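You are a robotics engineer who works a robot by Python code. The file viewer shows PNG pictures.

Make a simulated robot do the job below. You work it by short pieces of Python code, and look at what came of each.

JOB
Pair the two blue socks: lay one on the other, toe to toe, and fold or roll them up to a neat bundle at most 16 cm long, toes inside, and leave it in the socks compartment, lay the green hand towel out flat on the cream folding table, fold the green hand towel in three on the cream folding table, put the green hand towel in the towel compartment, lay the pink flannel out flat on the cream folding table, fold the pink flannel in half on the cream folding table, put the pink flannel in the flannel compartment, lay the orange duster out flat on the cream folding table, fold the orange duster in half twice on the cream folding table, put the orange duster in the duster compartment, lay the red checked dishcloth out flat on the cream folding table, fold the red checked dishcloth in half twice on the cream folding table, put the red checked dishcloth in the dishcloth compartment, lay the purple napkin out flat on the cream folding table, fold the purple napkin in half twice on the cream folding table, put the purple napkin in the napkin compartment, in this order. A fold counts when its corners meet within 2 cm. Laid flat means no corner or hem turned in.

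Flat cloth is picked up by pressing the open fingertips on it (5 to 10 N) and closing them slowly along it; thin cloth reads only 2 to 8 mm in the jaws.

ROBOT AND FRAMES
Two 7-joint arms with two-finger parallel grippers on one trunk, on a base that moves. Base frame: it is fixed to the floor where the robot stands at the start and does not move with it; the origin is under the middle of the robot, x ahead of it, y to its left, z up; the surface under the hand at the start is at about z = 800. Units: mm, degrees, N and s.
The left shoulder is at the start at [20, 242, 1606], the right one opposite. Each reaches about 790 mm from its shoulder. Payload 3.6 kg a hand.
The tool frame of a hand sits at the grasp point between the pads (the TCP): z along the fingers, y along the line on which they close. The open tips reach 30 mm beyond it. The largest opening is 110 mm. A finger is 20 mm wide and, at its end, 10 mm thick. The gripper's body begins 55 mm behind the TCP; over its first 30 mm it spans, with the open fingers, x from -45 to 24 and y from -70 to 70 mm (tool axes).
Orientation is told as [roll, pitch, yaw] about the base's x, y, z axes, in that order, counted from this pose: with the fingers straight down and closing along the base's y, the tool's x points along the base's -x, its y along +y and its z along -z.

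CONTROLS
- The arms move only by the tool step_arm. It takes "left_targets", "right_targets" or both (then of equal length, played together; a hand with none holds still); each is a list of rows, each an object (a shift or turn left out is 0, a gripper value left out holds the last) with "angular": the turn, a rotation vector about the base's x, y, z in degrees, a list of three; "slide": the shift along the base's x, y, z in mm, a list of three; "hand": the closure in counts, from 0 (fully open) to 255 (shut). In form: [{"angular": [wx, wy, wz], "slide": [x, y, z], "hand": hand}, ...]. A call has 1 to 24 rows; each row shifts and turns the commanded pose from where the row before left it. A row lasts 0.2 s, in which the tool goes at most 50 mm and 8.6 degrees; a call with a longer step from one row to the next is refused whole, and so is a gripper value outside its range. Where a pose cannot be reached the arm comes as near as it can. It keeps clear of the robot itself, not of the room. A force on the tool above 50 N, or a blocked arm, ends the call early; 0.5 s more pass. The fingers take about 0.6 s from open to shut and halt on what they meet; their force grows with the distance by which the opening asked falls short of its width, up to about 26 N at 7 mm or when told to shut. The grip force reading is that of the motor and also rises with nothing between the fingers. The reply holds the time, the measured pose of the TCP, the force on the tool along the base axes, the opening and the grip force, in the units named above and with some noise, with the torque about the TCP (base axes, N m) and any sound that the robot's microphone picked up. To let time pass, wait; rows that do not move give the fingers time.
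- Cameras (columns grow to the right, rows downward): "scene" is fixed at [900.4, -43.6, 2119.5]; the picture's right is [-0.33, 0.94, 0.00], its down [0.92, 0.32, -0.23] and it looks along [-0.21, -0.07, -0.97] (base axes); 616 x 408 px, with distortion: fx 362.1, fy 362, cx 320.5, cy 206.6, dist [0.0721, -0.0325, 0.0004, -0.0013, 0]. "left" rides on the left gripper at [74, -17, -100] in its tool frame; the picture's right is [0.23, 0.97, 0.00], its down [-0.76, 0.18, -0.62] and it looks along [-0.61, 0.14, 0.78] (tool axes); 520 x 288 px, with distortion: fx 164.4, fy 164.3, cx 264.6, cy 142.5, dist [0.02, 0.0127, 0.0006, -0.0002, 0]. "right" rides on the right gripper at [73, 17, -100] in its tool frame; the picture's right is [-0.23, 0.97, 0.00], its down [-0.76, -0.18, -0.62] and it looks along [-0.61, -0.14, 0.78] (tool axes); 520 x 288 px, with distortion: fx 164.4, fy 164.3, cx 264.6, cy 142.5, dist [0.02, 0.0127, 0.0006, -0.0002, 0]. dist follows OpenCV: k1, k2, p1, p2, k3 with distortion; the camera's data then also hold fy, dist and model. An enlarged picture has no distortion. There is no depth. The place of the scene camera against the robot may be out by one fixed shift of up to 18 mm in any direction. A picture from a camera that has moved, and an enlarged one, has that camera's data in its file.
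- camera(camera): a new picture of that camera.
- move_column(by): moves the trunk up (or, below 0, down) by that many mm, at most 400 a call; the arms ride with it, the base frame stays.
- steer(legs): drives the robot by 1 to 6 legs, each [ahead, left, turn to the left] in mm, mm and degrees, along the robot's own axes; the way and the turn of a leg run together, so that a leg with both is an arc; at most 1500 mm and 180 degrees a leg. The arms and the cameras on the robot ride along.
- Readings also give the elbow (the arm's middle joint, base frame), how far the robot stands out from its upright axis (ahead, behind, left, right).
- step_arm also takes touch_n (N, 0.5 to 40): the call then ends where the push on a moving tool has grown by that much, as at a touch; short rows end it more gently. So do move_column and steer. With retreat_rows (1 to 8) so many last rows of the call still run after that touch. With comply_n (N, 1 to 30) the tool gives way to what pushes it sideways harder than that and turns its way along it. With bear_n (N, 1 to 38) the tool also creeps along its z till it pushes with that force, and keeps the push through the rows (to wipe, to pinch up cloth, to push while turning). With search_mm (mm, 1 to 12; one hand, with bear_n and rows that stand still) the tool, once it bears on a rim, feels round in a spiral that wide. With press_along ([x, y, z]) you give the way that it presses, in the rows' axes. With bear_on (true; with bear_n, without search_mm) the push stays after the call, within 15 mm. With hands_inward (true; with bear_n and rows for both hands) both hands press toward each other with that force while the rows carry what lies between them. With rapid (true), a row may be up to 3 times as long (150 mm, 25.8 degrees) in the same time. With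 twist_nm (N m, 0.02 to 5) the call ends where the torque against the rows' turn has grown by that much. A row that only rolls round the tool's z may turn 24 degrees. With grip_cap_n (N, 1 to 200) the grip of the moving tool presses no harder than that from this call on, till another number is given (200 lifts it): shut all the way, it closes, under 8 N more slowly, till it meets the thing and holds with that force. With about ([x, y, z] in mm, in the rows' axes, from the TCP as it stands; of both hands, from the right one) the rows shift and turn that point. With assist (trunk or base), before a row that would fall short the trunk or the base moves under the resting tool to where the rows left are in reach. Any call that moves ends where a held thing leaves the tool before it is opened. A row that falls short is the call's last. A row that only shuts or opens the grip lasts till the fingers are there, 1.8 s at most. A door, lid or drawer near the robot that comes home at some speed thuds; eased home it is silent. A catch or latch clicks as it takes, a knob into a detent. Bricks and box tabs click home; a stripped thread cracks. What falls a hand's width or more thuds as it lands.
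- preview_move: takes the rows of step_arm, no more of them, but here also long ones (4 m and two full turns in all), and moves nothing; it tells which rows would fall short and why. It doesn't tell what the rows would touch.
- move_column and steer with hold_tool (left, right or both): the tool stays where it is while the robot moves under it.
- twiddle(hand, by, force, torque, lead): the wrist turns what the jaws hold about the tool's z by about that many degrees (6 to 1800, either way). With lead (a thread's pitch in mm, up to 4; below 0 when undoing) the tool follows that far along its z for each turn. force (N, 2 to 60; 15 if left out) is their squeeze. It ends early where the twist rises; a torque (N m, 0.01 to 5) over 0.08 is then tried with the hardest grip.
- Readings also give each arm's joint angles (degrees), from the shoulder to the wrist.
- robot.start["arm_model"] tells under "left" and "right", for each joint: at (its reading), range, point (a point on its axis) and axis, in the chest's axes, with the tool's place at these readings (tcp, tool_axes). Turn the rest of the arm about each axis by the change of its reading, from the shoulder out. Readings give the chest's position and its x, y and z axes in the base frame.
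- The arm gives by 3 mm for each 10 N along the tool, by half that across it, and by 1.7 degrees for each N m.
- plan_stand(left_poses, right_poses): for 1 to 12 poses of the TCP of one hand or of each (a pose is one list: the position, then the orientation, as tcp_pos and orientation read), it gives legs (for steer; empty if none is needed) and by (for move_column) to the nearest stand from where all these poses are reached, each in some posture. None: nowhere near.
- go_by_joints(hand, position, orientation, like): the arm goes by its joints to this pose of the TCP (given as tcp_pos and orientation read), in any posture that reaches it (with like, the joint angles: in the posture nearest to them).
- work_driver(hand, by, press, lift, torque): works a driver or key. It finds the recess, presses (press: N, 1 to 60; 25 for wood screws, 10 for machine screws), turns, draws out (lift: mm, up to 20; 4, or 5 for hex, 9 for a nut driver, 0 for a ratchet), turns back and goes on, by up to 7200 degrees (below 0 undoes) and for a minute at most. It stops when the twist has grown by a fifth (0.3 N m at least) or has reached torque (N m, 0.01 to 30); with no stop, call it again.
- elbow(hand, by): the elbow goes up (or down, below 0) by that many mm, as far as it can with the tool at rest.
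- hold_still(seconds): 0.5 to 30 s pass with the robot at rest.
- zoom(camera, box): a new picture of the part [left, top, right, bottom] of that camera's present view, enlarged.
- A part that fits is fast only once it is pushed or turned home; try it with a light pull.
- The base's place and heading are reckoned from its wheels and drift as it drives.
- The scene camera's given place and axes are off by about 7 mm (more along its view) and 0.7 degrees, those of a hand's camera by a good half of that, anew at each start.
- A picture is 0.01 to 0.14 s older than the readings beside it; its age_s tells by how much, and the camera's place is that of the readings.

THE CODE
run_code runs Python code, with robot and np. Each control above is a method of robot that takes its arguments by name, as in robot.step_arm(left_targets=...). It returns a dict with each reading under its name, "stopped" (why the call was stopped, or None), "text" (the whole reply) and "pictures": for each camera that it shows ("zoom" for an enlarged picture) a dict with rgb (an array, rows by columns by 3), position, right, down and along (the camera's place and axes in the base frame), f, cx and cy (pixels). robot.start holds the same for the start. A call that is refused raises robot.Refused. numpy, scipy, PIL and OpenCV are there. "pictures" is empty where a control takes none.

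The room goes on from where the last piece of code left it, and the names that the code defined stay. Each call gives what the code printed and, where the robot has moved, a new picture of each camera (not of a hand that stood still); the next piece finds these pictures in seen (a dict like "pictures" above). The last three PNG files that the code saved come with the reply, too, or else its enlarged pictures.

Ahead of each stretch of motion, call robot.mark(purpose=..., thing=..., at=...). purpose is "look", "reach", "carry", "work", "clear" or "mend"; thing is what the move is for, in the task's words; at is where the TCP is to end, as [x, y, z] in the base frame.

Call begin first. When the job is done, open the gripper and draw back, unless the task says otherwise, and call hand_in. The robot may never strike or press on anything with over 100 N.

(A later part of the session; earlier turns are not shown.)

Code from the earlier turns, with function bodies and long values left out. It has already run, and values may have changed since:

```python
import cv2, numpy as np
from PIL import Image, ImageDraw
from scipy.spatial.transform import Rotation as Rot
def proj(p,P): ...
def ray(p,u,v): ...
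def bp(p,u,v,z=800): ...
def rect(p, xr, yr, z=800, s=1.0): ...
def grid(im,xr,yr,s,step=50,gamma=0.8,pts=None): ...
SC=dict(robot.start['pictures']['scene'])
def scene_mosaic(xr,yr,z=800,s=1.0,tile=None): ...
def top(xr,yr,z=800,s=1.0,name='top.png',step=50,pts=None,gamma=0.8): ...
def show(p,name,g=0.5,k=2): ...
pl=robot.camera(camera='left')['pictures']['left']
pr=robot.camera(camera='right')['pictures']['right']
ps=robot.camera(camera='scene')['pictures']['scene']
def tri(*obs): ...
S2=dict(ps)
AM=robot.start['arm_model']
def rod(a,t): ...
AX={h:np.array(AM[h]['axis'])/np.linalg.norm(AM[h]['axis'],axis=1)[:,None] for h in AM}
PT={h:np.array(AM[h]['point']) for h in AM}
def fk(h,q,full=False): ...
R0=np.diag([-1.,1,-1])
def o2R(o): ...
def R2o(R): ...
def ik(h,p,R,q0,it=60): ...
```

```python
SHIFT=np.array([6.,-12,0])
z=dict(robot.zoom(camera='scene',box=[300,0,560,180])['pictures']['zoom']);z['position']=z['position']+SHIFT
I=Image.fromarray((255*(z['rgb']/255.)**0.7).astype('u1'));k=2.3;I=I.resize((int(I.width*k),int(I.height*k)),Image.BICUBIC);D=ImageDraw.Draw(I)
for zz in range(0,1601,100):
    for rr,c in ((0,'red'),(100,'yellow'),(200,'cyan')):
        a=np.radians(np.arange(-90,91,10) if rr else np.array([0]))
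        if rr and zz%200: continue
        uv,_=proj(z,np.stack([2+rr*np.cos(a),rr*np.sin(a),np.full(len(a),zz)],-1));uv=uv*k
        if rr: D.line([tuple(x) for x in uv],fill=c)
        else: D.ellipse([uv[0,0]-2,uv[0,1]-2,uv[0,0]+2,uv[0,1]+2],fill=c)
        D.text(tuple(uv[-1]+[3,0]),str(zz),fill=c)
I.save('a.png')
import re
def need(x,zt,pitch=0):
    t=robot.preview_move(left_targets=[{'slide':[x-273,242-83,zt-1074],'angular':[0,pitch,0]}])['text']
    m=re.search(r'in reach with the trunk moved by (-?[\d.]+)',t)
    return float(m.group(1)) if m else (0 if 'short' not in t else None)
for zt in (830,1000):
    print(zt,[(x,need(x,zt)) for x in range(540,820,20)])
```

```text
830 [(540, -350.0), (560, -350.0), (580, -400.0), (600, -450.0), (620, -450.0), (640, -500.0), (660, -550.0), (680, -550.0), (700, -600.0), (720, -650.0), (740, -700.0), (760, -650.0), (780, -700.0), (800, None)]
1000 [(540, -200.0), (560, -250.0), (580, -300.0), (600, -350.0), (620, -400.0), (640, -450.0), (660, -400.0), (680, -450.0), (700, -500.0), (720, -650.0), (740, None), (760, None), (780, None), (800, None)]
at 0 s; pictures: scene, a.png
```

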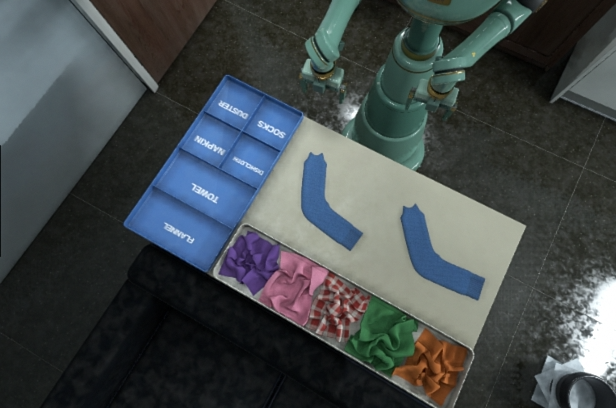

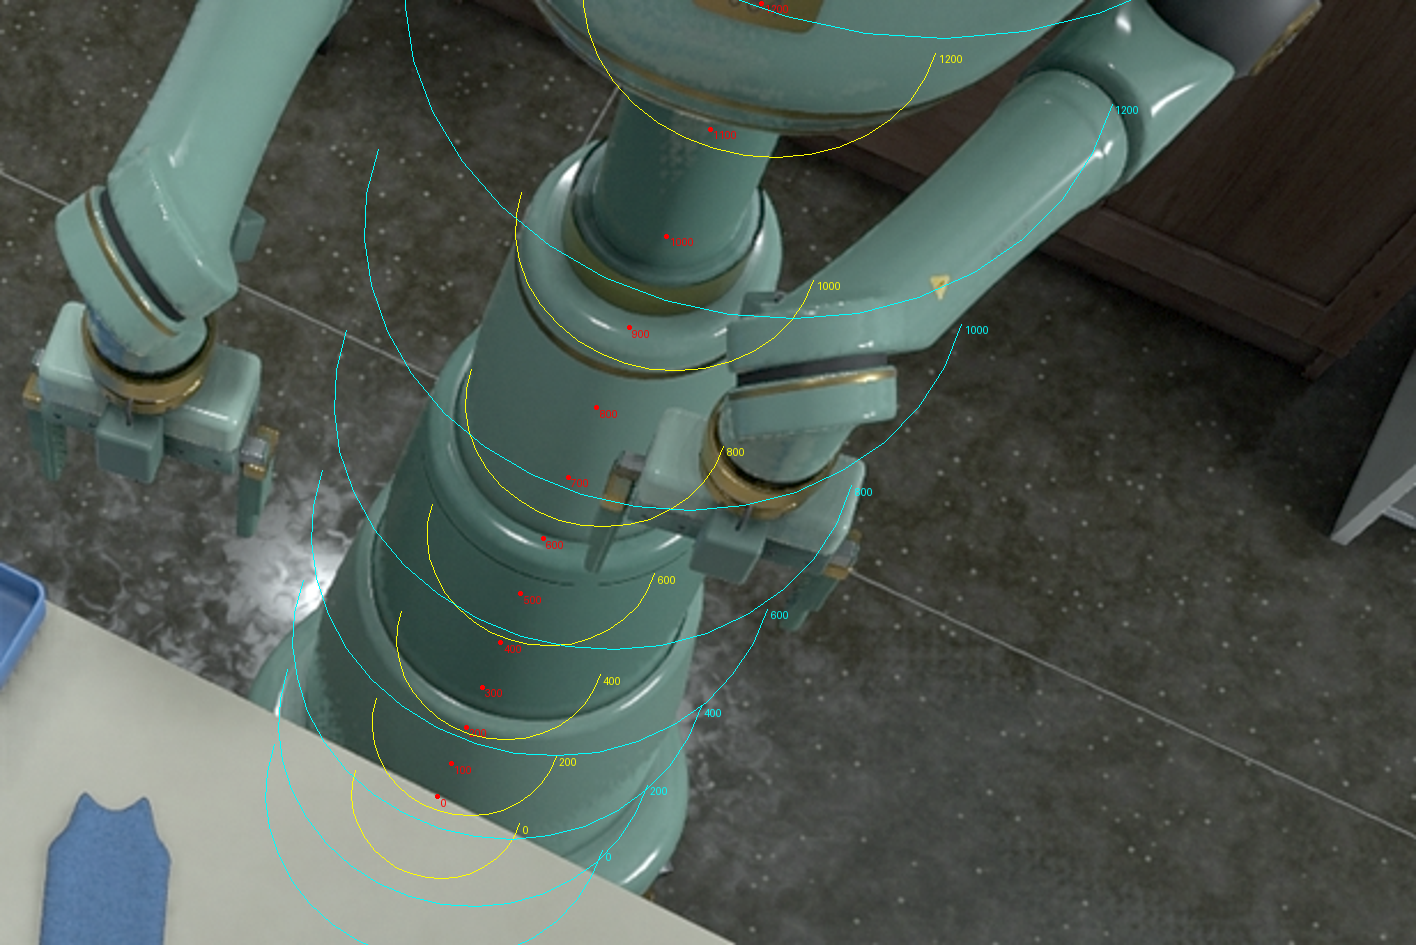

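```python
TH=np.radians(-9.1)
RT=np.array([[np.cos(TH),-np.sin(TH),0],[np.sin(TH),np.cos(TH),0],[0,0,1]])  # table->base
def T2B(p): return np.asarray(p,float)@RT.T
def B2T(p): return np.asarray(p,float)@RT
def camT(p,shift=None):
    q=dict(p); pos=np.asarray(p['position'],float)+(0 if shift is None else shift)
    q['position']=B2T(pos)
    for k in('right','down','along'): q[k]=B2T(p[k])
    return q
SHIFT=np.array([7.,-13,0])
def szoom(box): return camT(robot.zoom(camera='scene',box=[int(round(b)) for b in box])['pictures']['zoom'],SHIFT)
def scene_mosaic(xr,yr,z=800,s=1.0,tile=None):
    cs=np.array([[x,y,z] for x in xr for y in yr],float)
    uv,_=proj(camT(SC,SHIFT),cs)
    u0,v0=np.maximum(uv.min(0)-3,0);u1,v1=np.minimum(uv.max(0)+3,[616,408])
    if tile is None: tile=(103,68) if s>=1.4 else (154,102)
    nu=max(1,int(np.ceil((u1-u0-6)/(tile[0]-6))));nv=max(1,int(np.ceil((v1-v0-6)/(tile[1]-6))))
    H=int((xr[1]-xr[0])*s);W=int((yr[1]-yr[0])*s)
    acc=np.zeros((H,W,3));wt=np.zeros((H,W))
    poly=uv[[0,1,3,2]].astype('f4')
    for i in range(nu):
        for j in range(nv):
            l=min(u0+i*(tile[0]-6),616-tile[0]);t=min(v0+j*(tile[1]-6),408-tile[1])
            box=np.array([[l,t],[l+tile[0],t],[l+tile[0],t+tile[1]],[l,t+tile[1]]],'f4')
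            a,_=cv2.intersectConvexConvex(box,cv2.convexHull(poly))
            if a<=0: continue
            p=szoom([int(l),int(t),int(l)+tile[0],int(t)+tile[1]])
            im,m=rect(p,xr,yr,z,s)
            w=cv2.distanceTransform(np.pad(m.astype('u1'),1,constant_values=1),cv2.DIST_L2,3)[1:-1,1:-1]
            w=np.minimum(w,30)
            acc+=im*w[...,None];wt+=w
    return (acc/np.maximum(wt,1e-6)[...,None]).clip(0,255).astype('u1')
a=top((800,1080),(170,680),815,3.0,'a.png',gamma=0.7)
b=top((800,1080),(-300,210),815,3.0,'b.png',gamma=0.7)
c=top((320,860),(-260,660),802,1.6,'c.png')
```

```text
at 0 s; pictures: a.png, b.png, c.png
```

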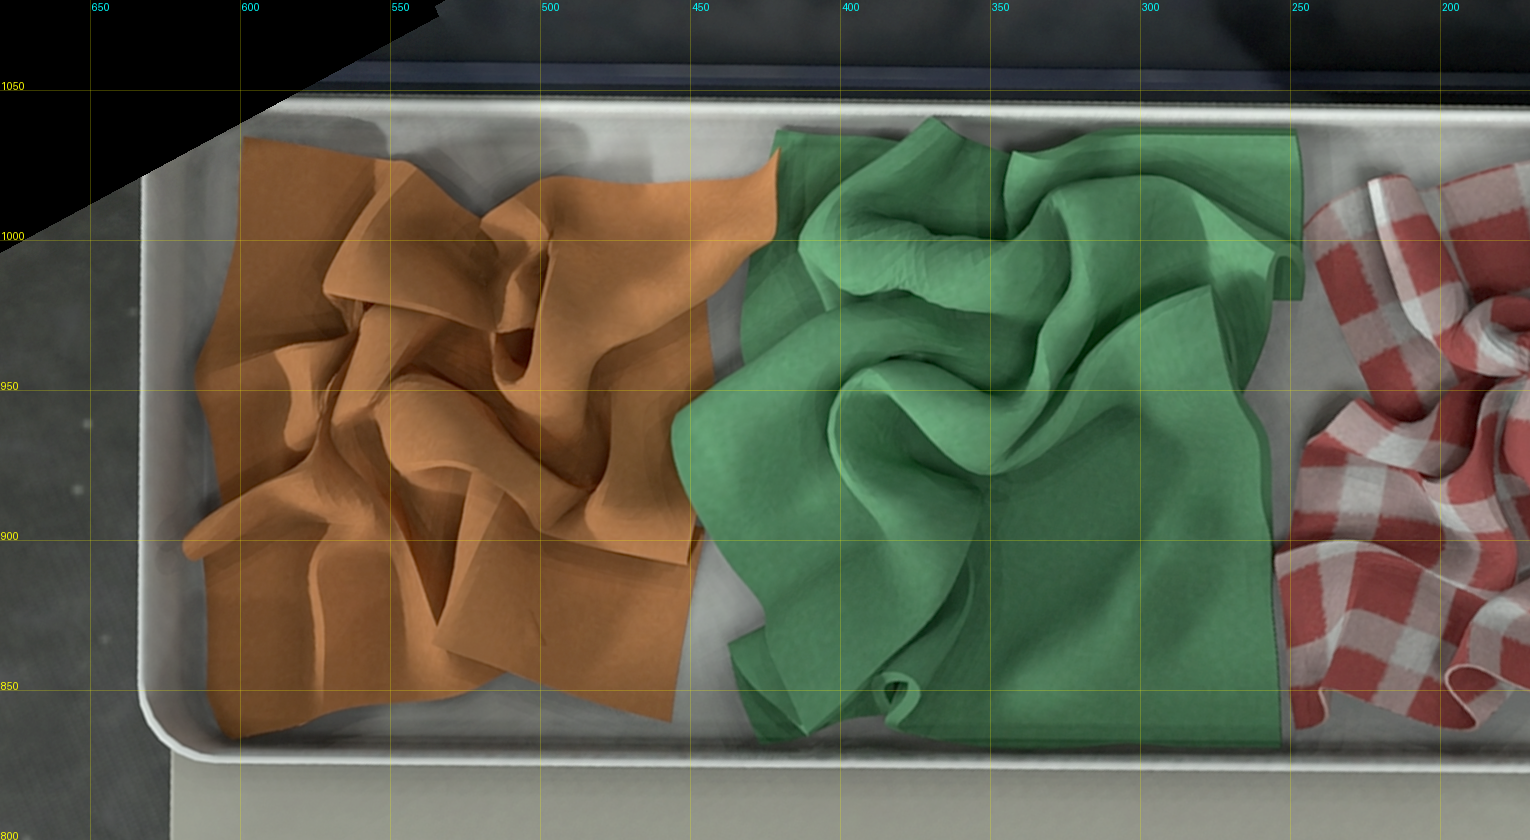

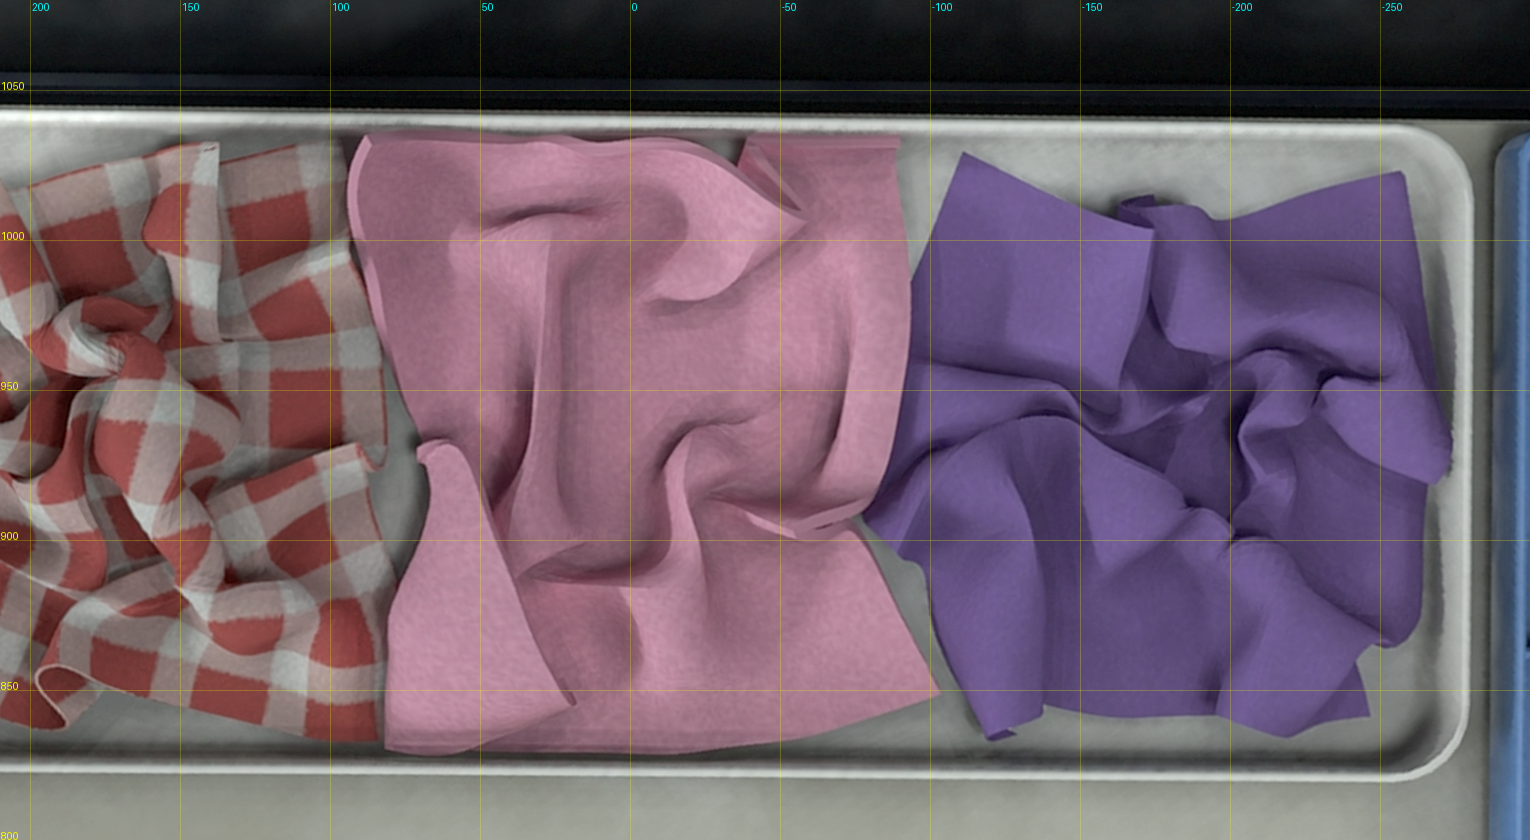

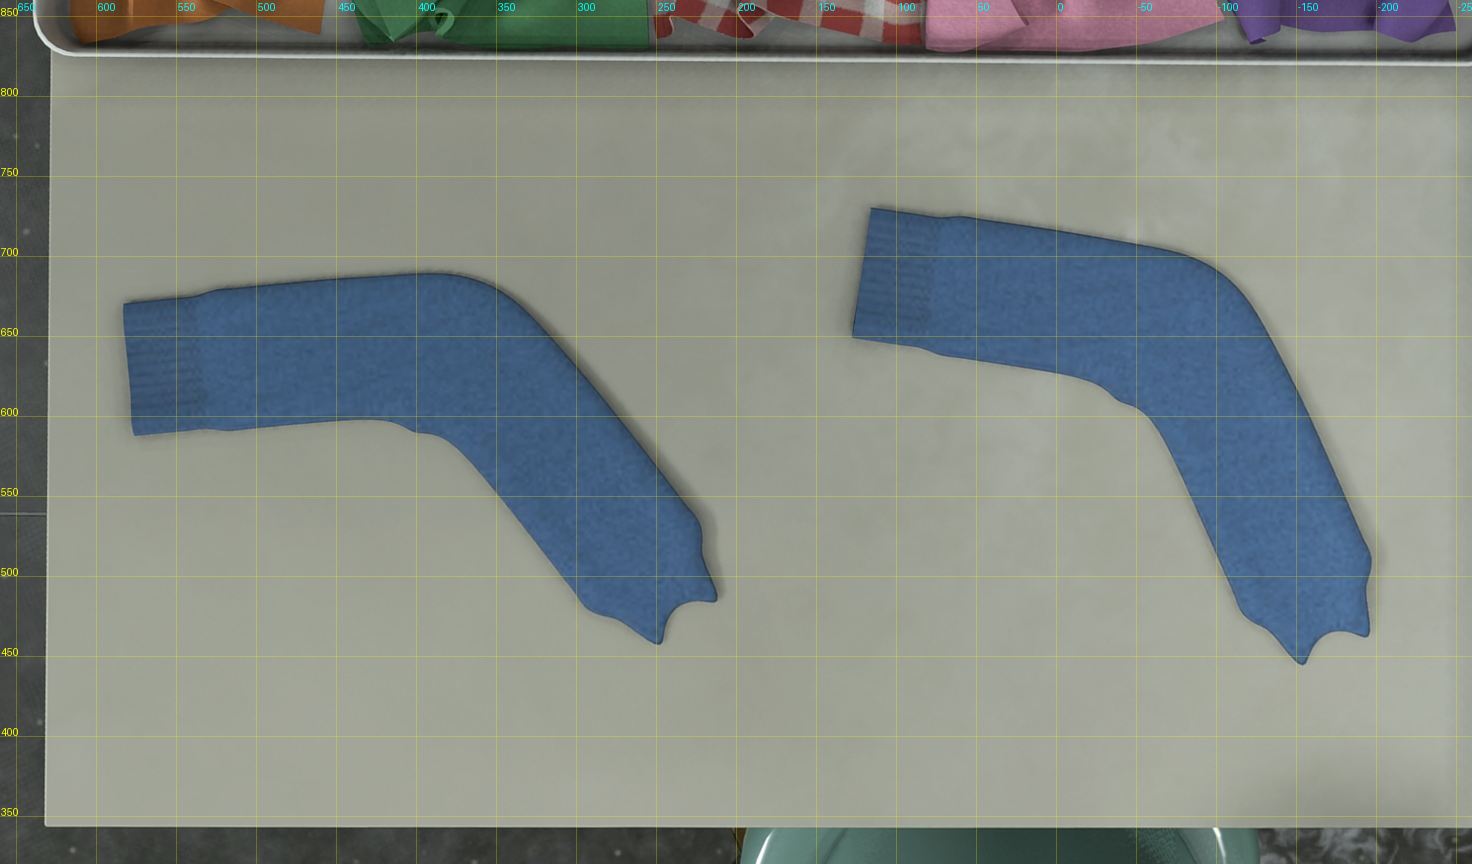

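```python
ST=dict(robot.start)
def upd(r):
    for k,v in r.items():
        if k!='pictures': ST[k]=v
    return r
def pose(h):
    return B2T(ST[h+'_tcp_pos']), RT.T@o2R(ST[h+'_orientation'])
def base():
    x,y,a=ST['robot x, y, heading'];p=B2T([x,y,0]);return np.array([p[0],p[1],a-np.degrees(TH)])
def chest():
    return B2T(ST['chest position']), RT.T@np.array(ST['chest axes']).T
def rep(r=None):
    if r is not None and r.get('stopped'): print('STOPPED:',r['stopped'])
    if r is not None:
        for l in r['text'].split('\n'):
            if not re.match(r'(time_s|left_|right_|trunk travel|robot x|stands out|chest |at \d)',l): print('  >',l)
    for h in('left','right'):
        p,R=pose(h)
        print(h[0].upper(),p,R2o(R),'w',ST[h+'_grip_width'],'gf',ST[h+'_gripper_force'],'F',B2T(ST[h+'_contact_force']),'elb',B2T(ST[h+'_elbow']).round(),'q',np.round(ST[h+'_joint angles']).astype(int))
    c,Rc=chest();print('t',ST['time_s'],'base',base(),'chest',c,'bow',round(np.degrees(np.arcsin(Rc[0,2])),1),ST['trunk travel left (down, up)'],ST['stands out'])
def leg_to(u,v,a,frm=None):
    b=base() if frm is None else frm;da=a-b[2];t=np.radians(da);m=np.radians(b[2])+t/2
    d=np.array([u-b[0],v-b[1]]);s=np.sinc(t/2/np.pi)
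    d=np.array([[np.cos(m),np.sin(m)],[-np.sin(m),np.cos(m)]])@d/s
    return [float(d[0]),float(d[1]),float(da)]
def mark(purpose,thing,p): robot.mark(purpose=purpose,thing=thing,at=[float(x) for x in T2B(p)])
mark('reach','blue sock',[632,545,830])
r=upd(robot.steer(legs=[leg_to(170,45,0)]));rep(r)
r=upd(robot.move_column(by=-160));rep(r)
r=upd(robot.move_column(by=-280,hold_tool='both'));rep(r)
```

```text
L [ 441.3  129.3 1073.9] [-0.1 -0.1  0.1] w 109.6 gf 0.0 F [ 0.7 -0.2 -0.1] elb [ 197.  284. 1292.] q [  -3    2  -32   94   36 -110   68]
R [ 503.2 -194.6 1106. ] [0.  0.  0.1] w 110.1 gf 0.0 F [-0.1  0.7 -0.1] elb [ 215. -185. 1294.] q [  -1   -2    2   97   38 -119   38]
t 3.1 base [165.6  48.8   0. ] chest [ 169.9   45.1 1606.4] bow 0.0 [-719.0, 44.0] [392.0, 327.0, 307.0, 310.0]
L [442.9 128.9 914.6] [-0.1 -0.1  0.1] w 109.6 gf 0.0 F [ 0.1 -0.3  0.2] elb [ 196.  284. 1130.] q [  -3    2  -32   94   35 -110   68]
R [ 504.1 -194.   947.4] [0.  0.  0.1] w 110.1 gf 0.1 F [-0.1 -0.  -0.5] elb [ 212. -187. 1133.] q [  -1   -2    2   98   38 -119   38]
t 5.6 base [165.4  48.9   0. ] chest [ 174.3   45.4 1444.4] bow 0.8 [-559.0, 204.0] [393.0, 327.0, 307.0, 310.0]
  > right hand out of reach, approached as far as the arm can: row 1
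L [443.6 130.7 913.9] [-0.1 -0.1  0.1] w 109.6 gf 0.1 F [-0.1  0.1 -1. ] elb [ 193.  279. 1115.] q [  -4    1  -31   98   37 -115   69]
R [ 504.2 -194.   947.5] [0.  0.  0.1] w 110.1 gf 0.1 F [ 0.3  0.  -0.8] elb [ 213. -176. 1117.] q [  -1   -4    3  102   39 -124   39]
t 6.6 base [165.4  48.9   0. ] chest [ 176.4   45.7 1428.3] bow 1.0 [-542.0, 221.0] [393.0, 327.0, 306.0, 310.0]
at 7 s; pictures: scene, right, left
```

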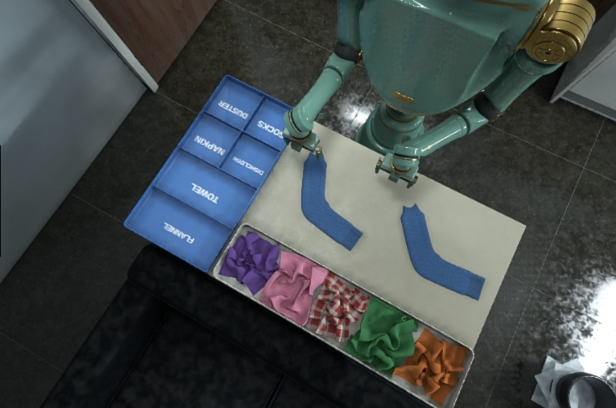

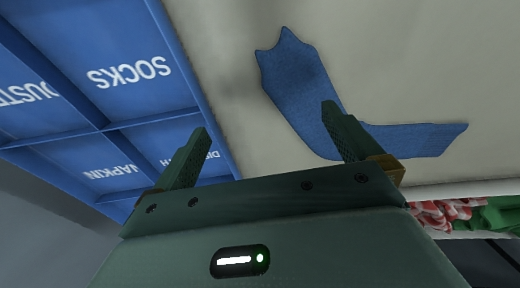

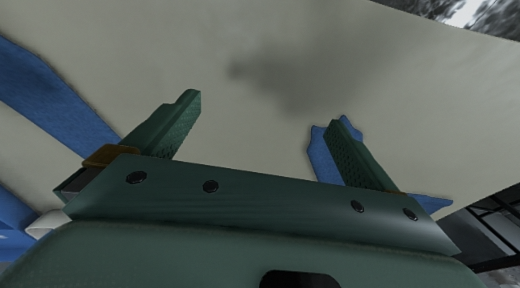

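```python
for dz in (20,50,100,200,300):
    print(dz,robot.preview_move(right_targets=[{'slide':[0,0,dz/5]}]*5)['text'].split('\n')[0])
    print(dz,robot.preview_move(left_targets=[{'slide':[0,0,dz/5]}]*5)['text'].split('\n')[0])
def tips(h,w=None):
    p,R=pose(h);w=ST[h+'_grip_width'] if w is None else w
    out=[]
    for s in(-1,1):
        out.append([p+R@np.array([x,s*(w/2+y),30]) for x,y in((-10,0),(10,0),(10,10),(-10,10))])
    return np.array(out)
def look(P,half=30,name='a.png',hands=('left','right'),g=0.7,k=1.6,pts=None):
    uv,_=proj(camT(SC,SHIFT),P)
    l=np.clip(uv[0]-half*1.5,0,616-half*3);t=np.clip(uv[1]-half,0,408-2*half)
    z=szoom([l,t,l+3*half,t+2*half])
    I=Image.fromarray((255*(z['rgb']/255.)**g).astype('u1'));I=I.resize((int(I.width*k),int(I.height*k)),Image.BICUBIC);D=ImageDraw.Draw(I)
    for h in hands:
        for q in tips(h):
            uv,_=proj(z,q);uv=(uv+.5)*k-.5;D.polygon([tuple(x) for x in uv],outline='red')
    if pts is not None:
        for q in pts:
            u,v=(proj(z,q)[0]+.5)*k-.5;D.ellipse([u-3,v-3,u+3,v+3],outline='yellow')
    if name: I.save(name)
    return z,I
_=look(pose('left')[0],30,'a.png');_=look(pose('right')[0],30,'b.png')
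def htop(h,xr,yr,z=800,s=2,name='h.png',step=25,pts=None):
    p=camT(robot.camera(camera=h)['pictures'][h]);im,m=rect(p,xr,yr,z,s);I=grid(im,xr,yr,s,step,0.8,pts)
    if name: I.save(name)
    return I
_=htop('right',(400,780),(-330,200),802,2,'c.png')
```

```text
20 every row is in reach
20 every row is in reach
50 every row is in reach
50 every row is in reach
100 every row is in reach
100 every row is in reach
200 every row is in reach
200 every row is in reach
300 every row is in reach
300 every row is in reach
at 7 s; pictures: scene, a.png, b.png, c.png
```

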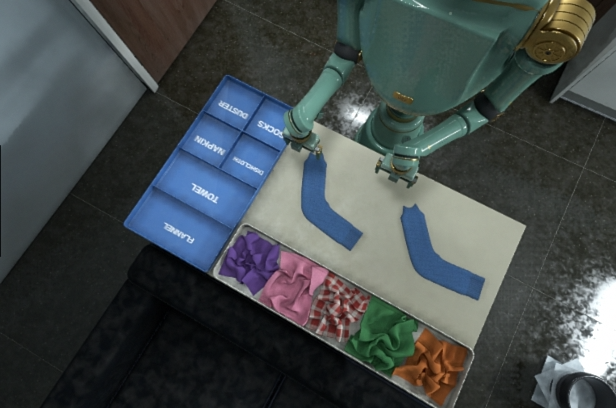

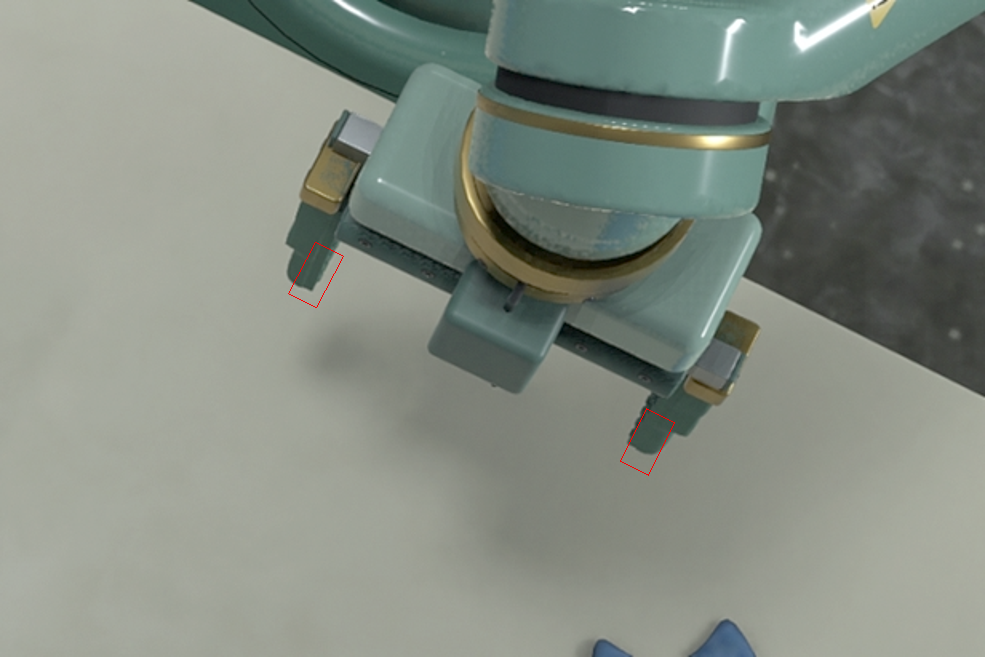

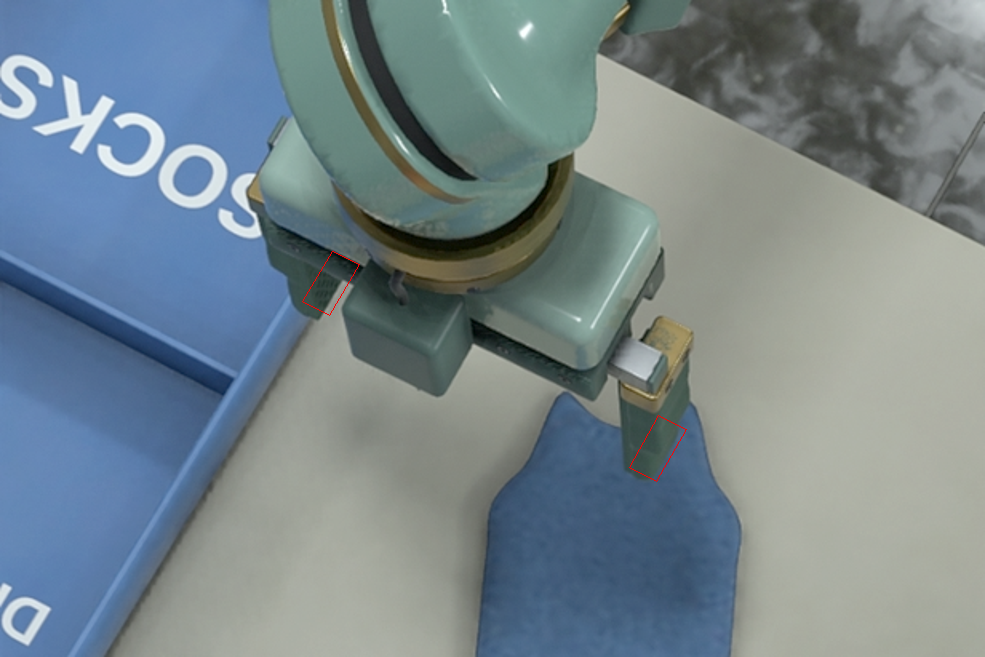

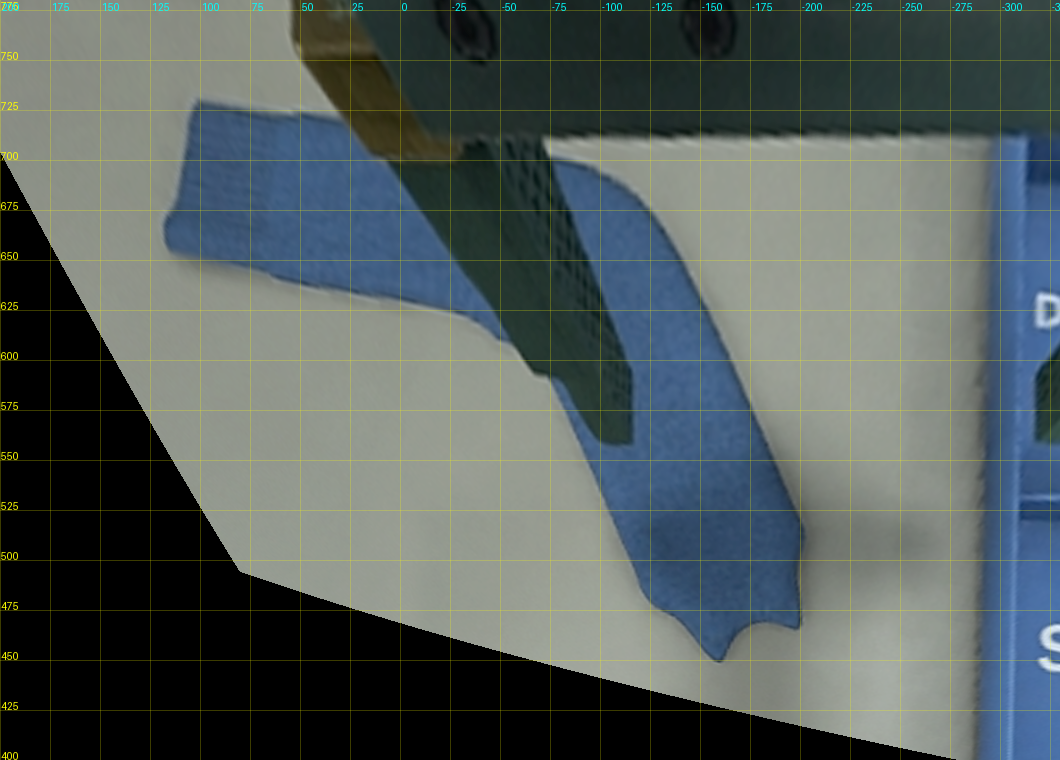

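```python
from scipy.interpolate import PchipInterpolator, CubicSpline
from scipy.spatial.transform import Slerp
def Rz(a): return Rot.from_euler('z',a,degrees=True).as_matrix()
def ori(yaw=0,tilt=0,toward=None):
    # fingers lean by tilt toward the heading 'toward' (default: yaw)
    t=np.radians(yaw if toward is None else toward)
    ax=np.array([np.sin(t),-np.cos(t),0])
    return rod(ax,np.radians(tilt))@Rz(yaw)@R0
def cnt(w): return float(np.clip(255*(1-w/110.),0,255))
GW={'left':110.,'right':110.}
def W(p=None,R=None,w=None,tip=False):
    p=None if p is None else np.array(p,float)
    if tip: p=p-30*R[:,2]
    return (p,R,w)
def plan(L=None,R=None,speed=200,aspeed=38,ease=True,smooth=True,start=None,minT=0.2,gspeed=150):
    hs={h:w for h,w in(('left',L),('right',R)) if w is not None}
    n=max(len(w) for w in hs.values());K={}
    for h,w in hs.items():
        p,Rm=pose(h) if not(start and h in start) else start[h][:2]
        g=GW[h] if not(start and h in start and len(start[h])>2) else start[h][2]
        ks=[(p,Rm,g)]
        for i in range(n):
            a=w[min(i,len(w)-1)];pp,RR,gg=ks[-1]
            ks.append((pp if a[0] is None else a[0],RR if a[1] is None else a[1],gg if a[2] is None else a[2]))
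        K[h]=ks
    sp=np.broadcast_to(speed,(n,))
    dt=[max([1e-2]+[max(np.linalg.norm(k[i+1][0]-k[i][0])/sp[i],np.degrees(Rot.from_matrix(k[i+1][1]@k[i][1].T).magnitude())/aspeed,abs(k[i+1][2]-k[i][2])/gspeed) for k in K.values()]) for i in range(n)]
    ts=np.r_[0,np.cumsum(dt)];T=max(ts[-1],minT)
    N=int(np.ceil(T/0.2-1e-6))+(1 if ease and T>0.3 else 0)
    while True:
        wts=np.ones(N)
        if ease and N>=3: wts[0]=wts[-1]=0.5
        tt=np.r_[0,np.cumsum(wts)]/wts.sum()*ts[-1];tt[-1]=ts[-1]
        out={};ok=True
        for h,k in K.items():
            P=np.array([a[0] for a in k])
            PP=PchipInterpolator(ts,P)(tt) if (smooth and n>1) else np.stack([np.interp(tt,ts,P[:,j]) for j in range(3)],-1)
            RR=Slerp(ts,Rot.from_matrix([a[1] for a in k]))(tt).as_matrix()
            G=np.interp(tt,ts,[a[2] for a in k]);rows=[]
            for i in range(N):
                s=T2B(PP[i+1]-PP[i]);a=T2B(np.degrees(Rot.from_matrix(RR[i+1]@RR[i].T).as_rotvec()))
                if np.linalg.norm(s)>49.5 or np.linalg.norm(a)>8.5: ok=False
                row={'slide':[float(x) for x in s],'angular':[float(x) for x in a]}
                if any(abs(x[2]-k[0][2])>1e-6 for x in k): row['hand']=cnt(G[i+1])
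                rows.append(row)
            out[h+'_targets']=rows
        if ok: break
        N+=1
    return out,{h:k[-1] for h,k in K.items()}
def prev(L=None,R=None,**kw):
    out,end=plan(L,R,**kw);N=len(next(iter(out.values())))
    if N>24:
        m=int(np.ceil(N/24));o2={}
        for h,rows in out.items():
            o2[h]=[]
            for i in range(0,N,m):
                s=sum(np.array(r['slide']) for r in rows[i:i+m]);a=Rot.identity()
                for r in rows[i:i+m]: a=Rot.from_rotvec(r['angular'],degrees=True)*a
                o2[h].append({'slide':list(map(float,s)),'angular':list(map(float,a.as_rotvec(degrees=True)))})
        out=o2
    t=robot.preview_move(**out)['text'];return N,t
def go(L=None,R=None,check=True,quiet=False,opts=None,**kw):
    if check:
        N,t=prev(L,R,**kw)
        if 'every row is in reach' not in t or 'short' in t: raise RuntimeError('not moved: '+t)
    out,end=plan(L,R,**kw);N=len(next(iter(out.values())))
    nc=int(np.ceil(N/24));sz=int(np.ceil(N/nc))
    for i in range(0,N,sz):
        part={h:rows[i:i+sz] for h,rows in out.items()}
        r=upd(robot.step_arm(**part,**(opts or {})))
        for h,rows in part.items():
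            if 'hand' in rows[-1]: GW[h[:-8]]=110*(1-rows[-1]['hand']/255)
        if r['stopped']: break
    if not quiet or r['stopped']: rep(r)
    return r
def hd(a): return np.array([np.cos(np.radians(a)),np.sin(np.radians(a)),0])
Z=np.array([0,0,1.])
gL=np.array([629.5,580.5,0])+47*hd(-85.4); gR=np.array([471.5,230,0])+52*hd(38.3)
print(gL,gR)
Lw=[W(gL+1095*Z,ori(4.6),60)];Rw=[W(gR+1095*Z,ori(-51.7),60)]
print(prev(Lw,Rw))
mark('reach','blue sock',gL+835*Z)
r=go(Lw,Rw,speed=230)
```

```text
[633.3 533.7   0. ] [512.3 262.2   0. ]
(14, 'right hand would fall short: row 13, 14 (row 13: joint 2 at its end (1 is at the shoulder); short by 11.0 mm and 1.0 degrees; no clear posture reaches the last pose from here; it does with the base 71.0 mm ahead and 71.0 to the left and the trunk moved by -150.0; it does with the tool turned by [14.0, -4.0, 0.0] degrees about the base axes; with assist the robot looks for a place from which the rows are in reach)')
Traceback (most recent call last):
  File "code11", line 84, in <module>
    r=go(Lw,Rw,speed=230)
  File "code11", line 66, in go
    if 'every row is in reach' not in t or 'short' in t: raise RuntimeError('not moved: '+t)
                                                         ^^^^^^^^^^^^^^^^^^^^^^^^^^^^^^^^^^^
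RuntimeError: not moved: right hand would fall short: row 11, 12 (row 11: joint 2 at its end (1 is at the shoulder); short by 6.0 mm and 1.0 degrees; no clear posture reaches the last pose from here; it does with the base 71.0 mm ahead and 71.0 to the left and the trunk moved by -150.0; it does with the tool turned by [14.0, -4.0, 0.0] degrees about the base axes; with assist the robot looks for a place from which the rows are in reach)
at 7 s; pictures: scene
```

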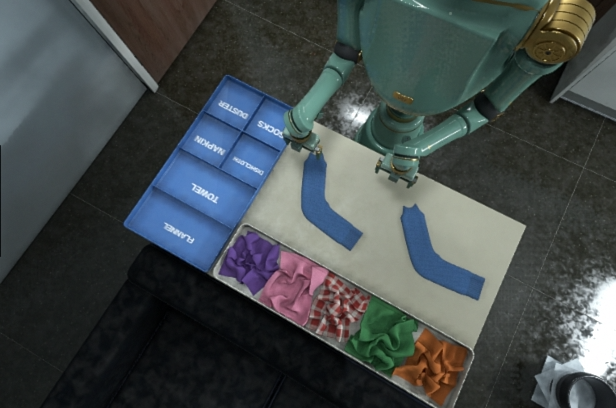

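```python
BOW=[(0,0),(160,0.8),(177,1.0),(300,2.8),(450,6.3),(600,11.3),(719,16)]
def chest_at(u,v,a,d):
    b=np.radians(np.interp(d,*zip(*BOW)))
    Rb=Rz(a);Rc=Rb@rod(np.array([0,1.,0]),b)
    c=np.array([u,v,1605.6-d])+Rb@np.array([1+570*np.sin(b),0,0])
    return c,Rc
def feas(h,p,R,ch,n=7):
    c,Rc=ch;pl=Rc.T@(p-c);Rl=Rc.T@R;rg=np.array(AM[h]['range']);best=None
    for s in [(10,10,-10,90,35,-110,50),(30,40,-30,80,0,-90,50),(50,0,-30,50,60,-90,50),(40,60,-60,90,80,-90,0),(50,-15,-50,50,80,-80,90),(50,30,-70,60,90,-80,-60),(20,70,-70,110,100,-90,90)][:n]:
        s=np.array(s,float)
        if h=='right': s[2]*=-1; s[4]=70-s[4]; s[6]=100-s[6]
        q,e=ik(h,pl,Rl,s,40)
        if e<1.5:
            m=np.minimum(q-rg[:,0],rg[:,1]-q);mm=min(m[[0,1,2,4,5,6]].min(),q[3]-15,144-q[3])
            if best is None or mm>best[0]:
                pts=fk(h,q,True)[2];best=(round(mm),q.round().astype(int).tolist(),(Rc@pts[3]+c).round().tolist())
    return best
for a in (0,8,15):
  for d in (410,):
    ch=chest_at(168,47,a,d);print('head',a,'d',d)
    for t in (0,12,20):
        print('  R grasp tilt',t,feas('right',gR+830*Z,ori(-51.7,t,128.3),ch))
    print('  L grasp',feas('left',gL+830*Z,ori(4.6),ch))
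    print('  L place',feas('left',np.array([683,75,830]),ori(-9.6),ch),feas('left',np.array([760,75,980]),ori(-9.6),ch))
    print('  R place',feas('right',np.array([502,-152,830]),ori(-66),ch),feas('right',np.array([580,-200,980]),ori(-66),ch))
```

```text
head 0 d 410
  R grasp tilt 0 None
  R grasp tilt 12 None
  R grasp tilt 20 None
  L grasp (63, [45, 65, -52, 81, 100, -93, 44], [353.0, 562.0, 1088.0])
  L place (32, [66, 9, -77, 72, 94, -106, 84], [517.0, 311.0, 1046.0]) (26, [87, 3, -78, 54, 115, -116, 79], [553.0, 276.0, 1155.0])
  R place None None
head 8 d 410
  R grasp tilt 0 None
  R grasp tilt 12 None
  R grasp tilt 20 (2, [33, -21, -46, 73, 68, -123, 158], [404.0, -31.0, 952.0])
  L grasp (58, [51, 49, -50, 73, 96, -104, 44], [346.0, 541.0, 1054.0])
  L place (19, [67, -4, -77, 58, 91, -105, 75], [486.0, 286.0, 1051.0]) (7, [89, -16, -76, 29, 110, -113, 64], [511.0, 223.0, 1168.0])
  R place None None
head 15 d 410
  R grasp tilt 0 None
  R grasp tilt 12 (2, [28, -21, -40, 81, 62, -135, 165], [395.0, -10.0, 940.0])
  R grasp tilt 20 (4, [27, -19, -37, 82, 66, -130, 161], [396.0, -21.0, 934.0])
  L grasp (48, [57, 36, -49, 63, 91, -108, 40], [345.0, 517.0, 1043.0])
  L place (6, [68, -17, -76, 43, 88, -102, 65], [458.0, 252.0, 1065.0]) None
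  R place None None
at 7 s; pictures: none, as the robot has not moved
```

```python
for a in (0,8,15):
  for d in (410,450):
    ch=chest_at(168,47,a,d);print('head',a,'d',d)
    for t in (0,12,20):
        print('  R grasp tilt',t,feas('right',gR+830*Z,ori(128.3,t,128.3),ch))
    print('  R place',feas('right',np.array([502,-152,830]),ori(114),ch),feas('right',np.array([580,-200,980]),ori(114),ch))
for t in (0,12,20):
    print(prev(None,[W(gR+1085*Z,ori(128.3,t),60)]))
```

```text
head 0 d 410
  R grasp tilt 0 None
  R grasp tilt 12 None
  R grasp tilt 20 None
  R place (16, [16, 35, -36, 128, 95, -145, -5], [315.0, -357.0, 937.0]) (15, [54, 49, -44, 123, 134, -149, 7], [420.0, -417.0, 1065.0])
head 0 d 450
  R grasp tilt 0 None
  R grasp tilt 12 None
  R grasp tilt 20 None
  R place (10, [26, 41, -42, 134, 107, -147, 8], [357.0, -386.0, 929.0]) (13, [64, 52, -48, 125, 145, -151, 13], [439.0, -426.0, 1058.0])
head 8 d 410
  R grasp tilt 0 None
  R grasp tilt 12 (5, [41, -18, -58, 72, 73, -122, -13], [435.0, -36.0, 968.0])
  R grasp tilt 20 (6, [38, -17, -53, 74, 74, -118, -19], [428.0, -45.0, 957.0])
  R place (10, [3, 38, -23, 134, 93, -143, -5], [318.0, -362.0, 941.0]) (14, [41, 60, -31, 130, 134, -145, 6], [428.0, -426.0, 1071.0])
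head 8 d 450
  R grasp tilt 0 None
  R grasp tilt 12 (5, [45, -18, -59, 78, 83, -130, -2], [457.0, -35.0, 937.0])
  R grasp tilt 20 (7, [42, -16, -55, 80, 83, -126, -8], [451.0, -46.0, 925.0])
  R place (3, [12, 47, -29, 141, 105, -144, 7], [362.0, -391.0, 935.0]) (12, [51, 64, -34, 132, 144, -147, 12], [446.0, -433.0, 1063.0])
head 15 d 410
  R grasp tilt 0 (9, [43, -14, -62, 76, 77, -133, 3], [462.0, -18.0, 969.0])
  R grasp tilt 12 (12, [39, -11, -55, 81, 76, -125, -6], [456.0, -39.0, 953.0])
  R grasp tilt 20 (13, [36, -10, -50, 82, 77, -121, -13], [446.0, -50.0, 942.0])
  R place (5, [-11, 32, -7, 139, 91, -148, -8], [298.0, -338.0, 931.0]) (8, [18, 68, -8, 136, 132, -140, 2], [429.0, -431.0, 1083.0])
head 15 d 450
  R grasp tilt 0 (9, [48, -14, -63, 82, 90, -144, 16], [483.0, -14.0, 940.0])
  R grasp tilt 12 (13, [44, -10, -58, 87, 87, -133, 5], [482.0, -38.0, 924.0])
  R grasp tilt 20 (15, [41, -8, -53, 89, 86, -127, -2], [473.0, -50.0, 912.0])
  R place None (6, [27, 75, -10, 138, 140, -137, 4], [443.0, -440.0, 1084.0])
(18, "right hand would fall short: row 10, 11, 12, 13, 14, 15, 16, 17, 18 (row 10: the arm would meet the robot's body; short by 13.0 mm and 3.0 degrees; no clear posture reaches the last pose from here; it does with the base 71.0 mm ahead and 71.0 to the left and the trunk moved by -150.0; it does with the tool turned by [7.0, -13.0, 0.0] degrees about the base axes; with assist the robot looks for a place from which the rows are in reach)")
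(18, "right hand would fall short: row 11, 12, 13, 14, 15, 16, 17, 18 (row 11: the arm would meet the robot's body; short by 28.0 mm and 8.0 degrees; the last pose is in reach with the trunk moved by -50.0 mm; with assist the robot looks for a place from which the rows are in reach)")
(18, "right hand would fall short: row 11, 12, 13, 14, 15, 16, 17, 18 (row 11: the arm would meet the robot's body; short by 22.0 mm and 6.0 degrees; another posture of the arm reaches the last pose; with assist the robot looks for a place from which the rows are in reach)")
at 7 s; pictures: scene
```

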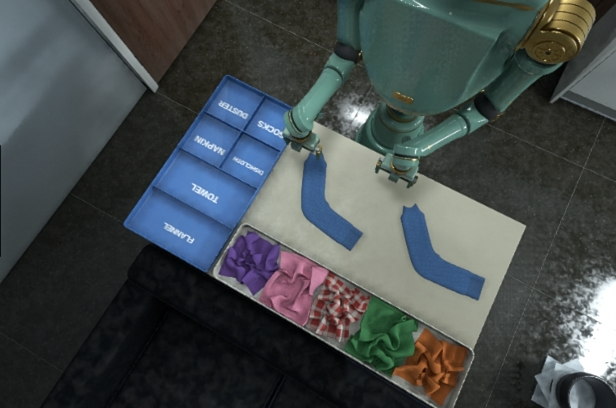

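```python
def emul(st,L=None,R=None,**kw):
    c1,R1=chest();c2,R2=chest_at(*st);M=R1@R2.T
    f=lambda ws:None if ws is None else [(None if p is None else c1+M@(p-c2),None if Rm is None else M@Rm,w) for p,Rm,w in ws]
    N,t=prev(f(L),f(R),**kw)
    return 'ok' if ('every row is in reach' in t and 'short' not in t) else ' | '.join(l[:130] for l in t.split('\n') if 'short' in l)
pL=np.array([689.5,122,0])+47*hd(-99.6); pR=np.array([454,-174,0])+52*hd(52.5)
mid=(pL+pR)/2; dd=(pL-pR)/np.linalg.norm(pL-pR)*np.linalg.norm(gL-gR)/2; pL=mid+dd;pR=mid-dd
print(pL,pR)
for a in (8,12,16,20):
  for d in (300,340,380):
    ch=chest_at(166,49,a,d)
    ms=[feas('left',gL+830*Z,ori(4.6),ch,4),feas('right',gR+830*Z,ori(128.3),ch,4),feas('left',pL+830*Z,ori(-9.6),ch,4),feas('right',pR+830*Z,ori(114),ch,4),feas('left',pL+[70,-50,950],ori(-9.6),ch,4),feas('right',pR+[70,-50,950],ori(114),ch,4)]
    print(a,d,[m and m[0] for m in ms],emul((166,49,a,d),[W(gL+900*Z,ori(4.6)),W(gL+830*Z),W(gL+980*Z),W(pL+[70,-50,950],ori(-9.6)),W(pL+830*Z)],[W(gR+900*Z,ori(128.3)),W(gR+830*Z),W(gR+980*Z),W(pR+[70,-50,950],ori(114)),W(pR+830*Z)]))
```

```text
[685.5  79.7   0. ] [ 481.9 -136.8    0. ]
8 300 [24, None, None, 29, None, 23] left hand would fall short: row 20, 21, 22, 23, 24 (row 20: joint 2 at its end (1 is at the shoulder); short by 61.0 mm and 2.0 de | right hand would fall short: row 11 (row 11: joint 2 at its end (1 is at the shoulder); short by 33.0 mm and 0.0 degrees; another 
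8 340 [40, None, 8, 20, None, 17] left hand would fall short: row 20, 21, 22, 23 (row 20: joint 2 at its end (1 is at the shoulder); short by 31.0 mm and 1.0 degree
8 380 [51, None, 14, 13, None, 12] left hand would fall short: row 20, 21, 22 (row 20: joint 2 at its end (1 is at the shoulder); short by 8.0 mm and 0.0 degrees; an
12 300 [10, None, None, 26, None, 20] left hand would fall short: row 19, 20, 21, 22, 23, 24 (row 19: joint 2 at its end (1 is at the shoulder); short by 37.0 mm and 1.
12 340 [33, 3, None, 18, None, 14] left hand would fall short: row 19, 20, 21, 22, 23, 24 (row 19: joint 2 at its end (1 is at the shoulder); short by 5.0 mm and 0.0
12 380 [45, 5, 7, 10, None, 9] left hand would fall short: row 20, 21, 22, 23 (row 20: joint 2 at its end (1 is at the shoulder); short by 38.0 mm and 1.0 degree
16 300 [None, 4, None, 24, None, 17] left hand would fall short: row 18, 19, 20, 21, 22, 23 (row 18: joint 2 at its end (1 is at the shoulder); short by 40.0 mm and 1.
16 340 [23, 8, None, 15, None, 11] left hand would fall short: row 18, 19, 20, 21, 22, 23 (row 18: joint 2 at its end (1 is at the shoulder); short by 6.0 mm and 0.0
16 380 [38, 9, None, 7, None, 6] left hand would fall short: row 19, 20, 21, 22, 23, 24 (row 19: joint 2 at its end (1 is at the shoulder); short by 21.0 mm and 0.
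20 300 [None, 9, None, 22, None, 14] left hand would fall short: row 10, 11, 17, 18, 19, 20, 21, 22, 23 (row 10: the arm is stretched; short by 54.0 mm and 0.0 degrees
20 340 [5, 12, None, 13, None, 8] left hand would fall short: row 17, 18, 19, 20, 21, 22, 23 (row 17: joint 2 at its end (1 is at the shoulder); short by 5.0 mm and
20 380 [30, 14, None, 5, None, 3] left hand would fall short: row 19, 20, 21, 22, 23, 24 (row 19: joint 2 at its end (1 is at the shoulder); short by 73.0 mm and 2.
at 7 s; pictures: scene
```

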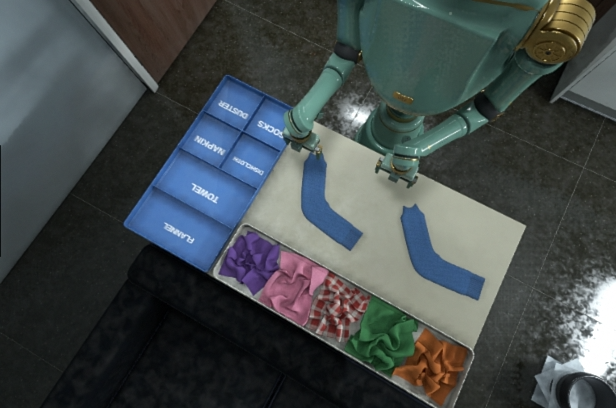

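```python
Lw=[W(gL+1075*Z,ori(4.6),60)];Rw=[W(gR+1075*Z,ori(128.3),60)]
e=emul((166,49,15,177),Lw,Rw);print(e)
if e=='ok':
    mark('reach','blue sock',gL+835*Z)
    r=upd(robot.steer(legs=[[0,0,15]]))
    r=go(Lw,Rw,speed=230,aspeed=42)
    r=upd(robot.move_column(by=-190));rep(r)
```

```text
ok
  > left joints allow a turn about the tool's z of: [200.0, -160.0]
  > right joints allow a turn about the tool's z of: [10.0, -160.0]
L [ 633.3  533.1 1075.8] [-0.2  0.1  4.5] w 60.0 gf 0.1 F [ 0.1 -0.1  0.2] elb [ 365.  431. 1275.] q [  55   16  -13   41   58 -116   24]
R [ 511.7  262.1 1077.4] [ -0.3   0.  128.3] w 59.5 gf 0.1 F [-0.   0.3 -0.8] elb [ 431.  -14. 1228.] q [  44  -17  -57   66   74 -129   -6]
t 12.6 base [168.7  46.6  15.1] chest [ 175.5   49.  1428.9] bow 0.9 [-541.0, 222.0] [634.0, 322.0, 408.0, 308.0]
L [635.3 532.2 886.6] [-0.2  0.1  4.5] w 60.0 gf 0.2 F [-0.6  0.3  0.2] elb [ 377.  408. 1039.] q [  51   10    6   58   50 -130   26]
R [513.5 261.6 888.4] [ -0.3   0.2 128.2] w 59.5 gf 0.2 F [ 0.2 -0.5  0.2] elb [ 462.  -20. 1027.] q [  49  -14  -63   74   81 -132    4]
t 15.4 base [168.7  46.6  15.1] chest [ 204.9   55.5 1239. ] bow 5.8 [-351.0, 412.0] [635.0, 322.0, 408.0, 306.0]
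at 15 s; pictures: scene, right, left
```

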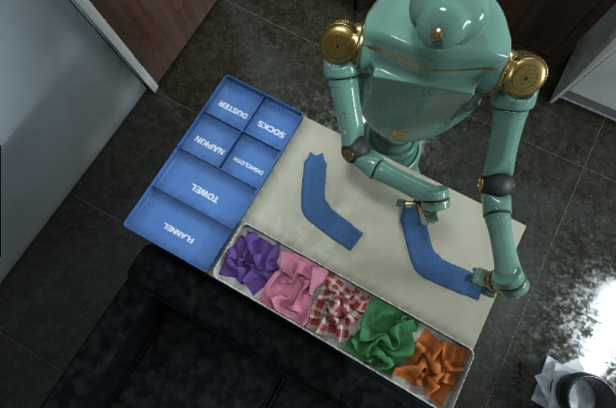

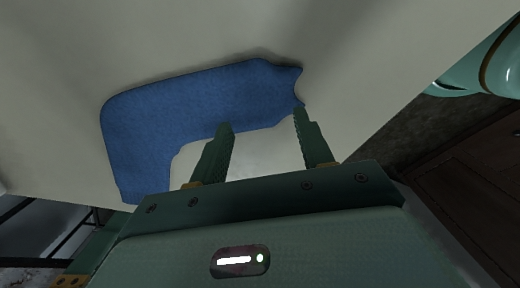

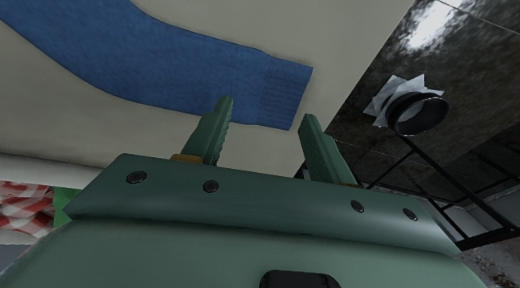

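```python
BOW=[(0,0),(160,0.8),(177,1.0),(367,5.8),(450,9),(600,17),(719,25)]
def hview(hands=('left','right'),half=110,z=803,s=3,name='h.png',ctr=None,foot=None):
    ims=[]
    for h in hands:
        p,R=pose(h);c=p+30*R[:,2] if ctr is None else np.asarray(ctr[h] if isinstance(ctr,dict) else ctr,float)
        xr=(int(c[0]-half),int(c[0]+half));yr=(int(c[1]-half),int(c[1]+half))
        cam=camT(robot.camera(camera=h)['pictures'][h])
        im,m=rect(cam,xr,yr,z,s)
        cs=np.array([[x,y,z] for x in np.linspace(*xr,5) for y in np.linspace(*yr,5)]);uv,zz=proj(cam,cs);uv=uv[zz>20]
        l,t=np.clip(uv.min(0),0,[500,270]);r_,b=np.clip(uv.max(0),20,[520,288])
        try:
            zc=camT(robot.zoom(camera=h,box=[int(l),int(t),int(r_),int(b)])['pictures']['zoom'])
            im2,m2=rect(zc,xr,yr,z,s);im[m2]=im2[m2]
        except Exception as e: print(e)
        I=grid(im,xr,yr,s,20,0.7);D=ImageDraw.Draw(I)
        for q in tips(h): D.polygon([((yr[1]-a[1])*s,(xr[1]-a[0])*s) for a in q],outline='red')
        ims.append(np.array(I))
    H=min(i.shape[0] for i in ims)
    Image.fromarray(np.hstack([i[:H] for i in ims])).save(name)
hview()
_=top((430,740),(170,640),803,2.5,'a.png',step=20)
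```

```text
at 15 s; pictures: h.png, a.png
```

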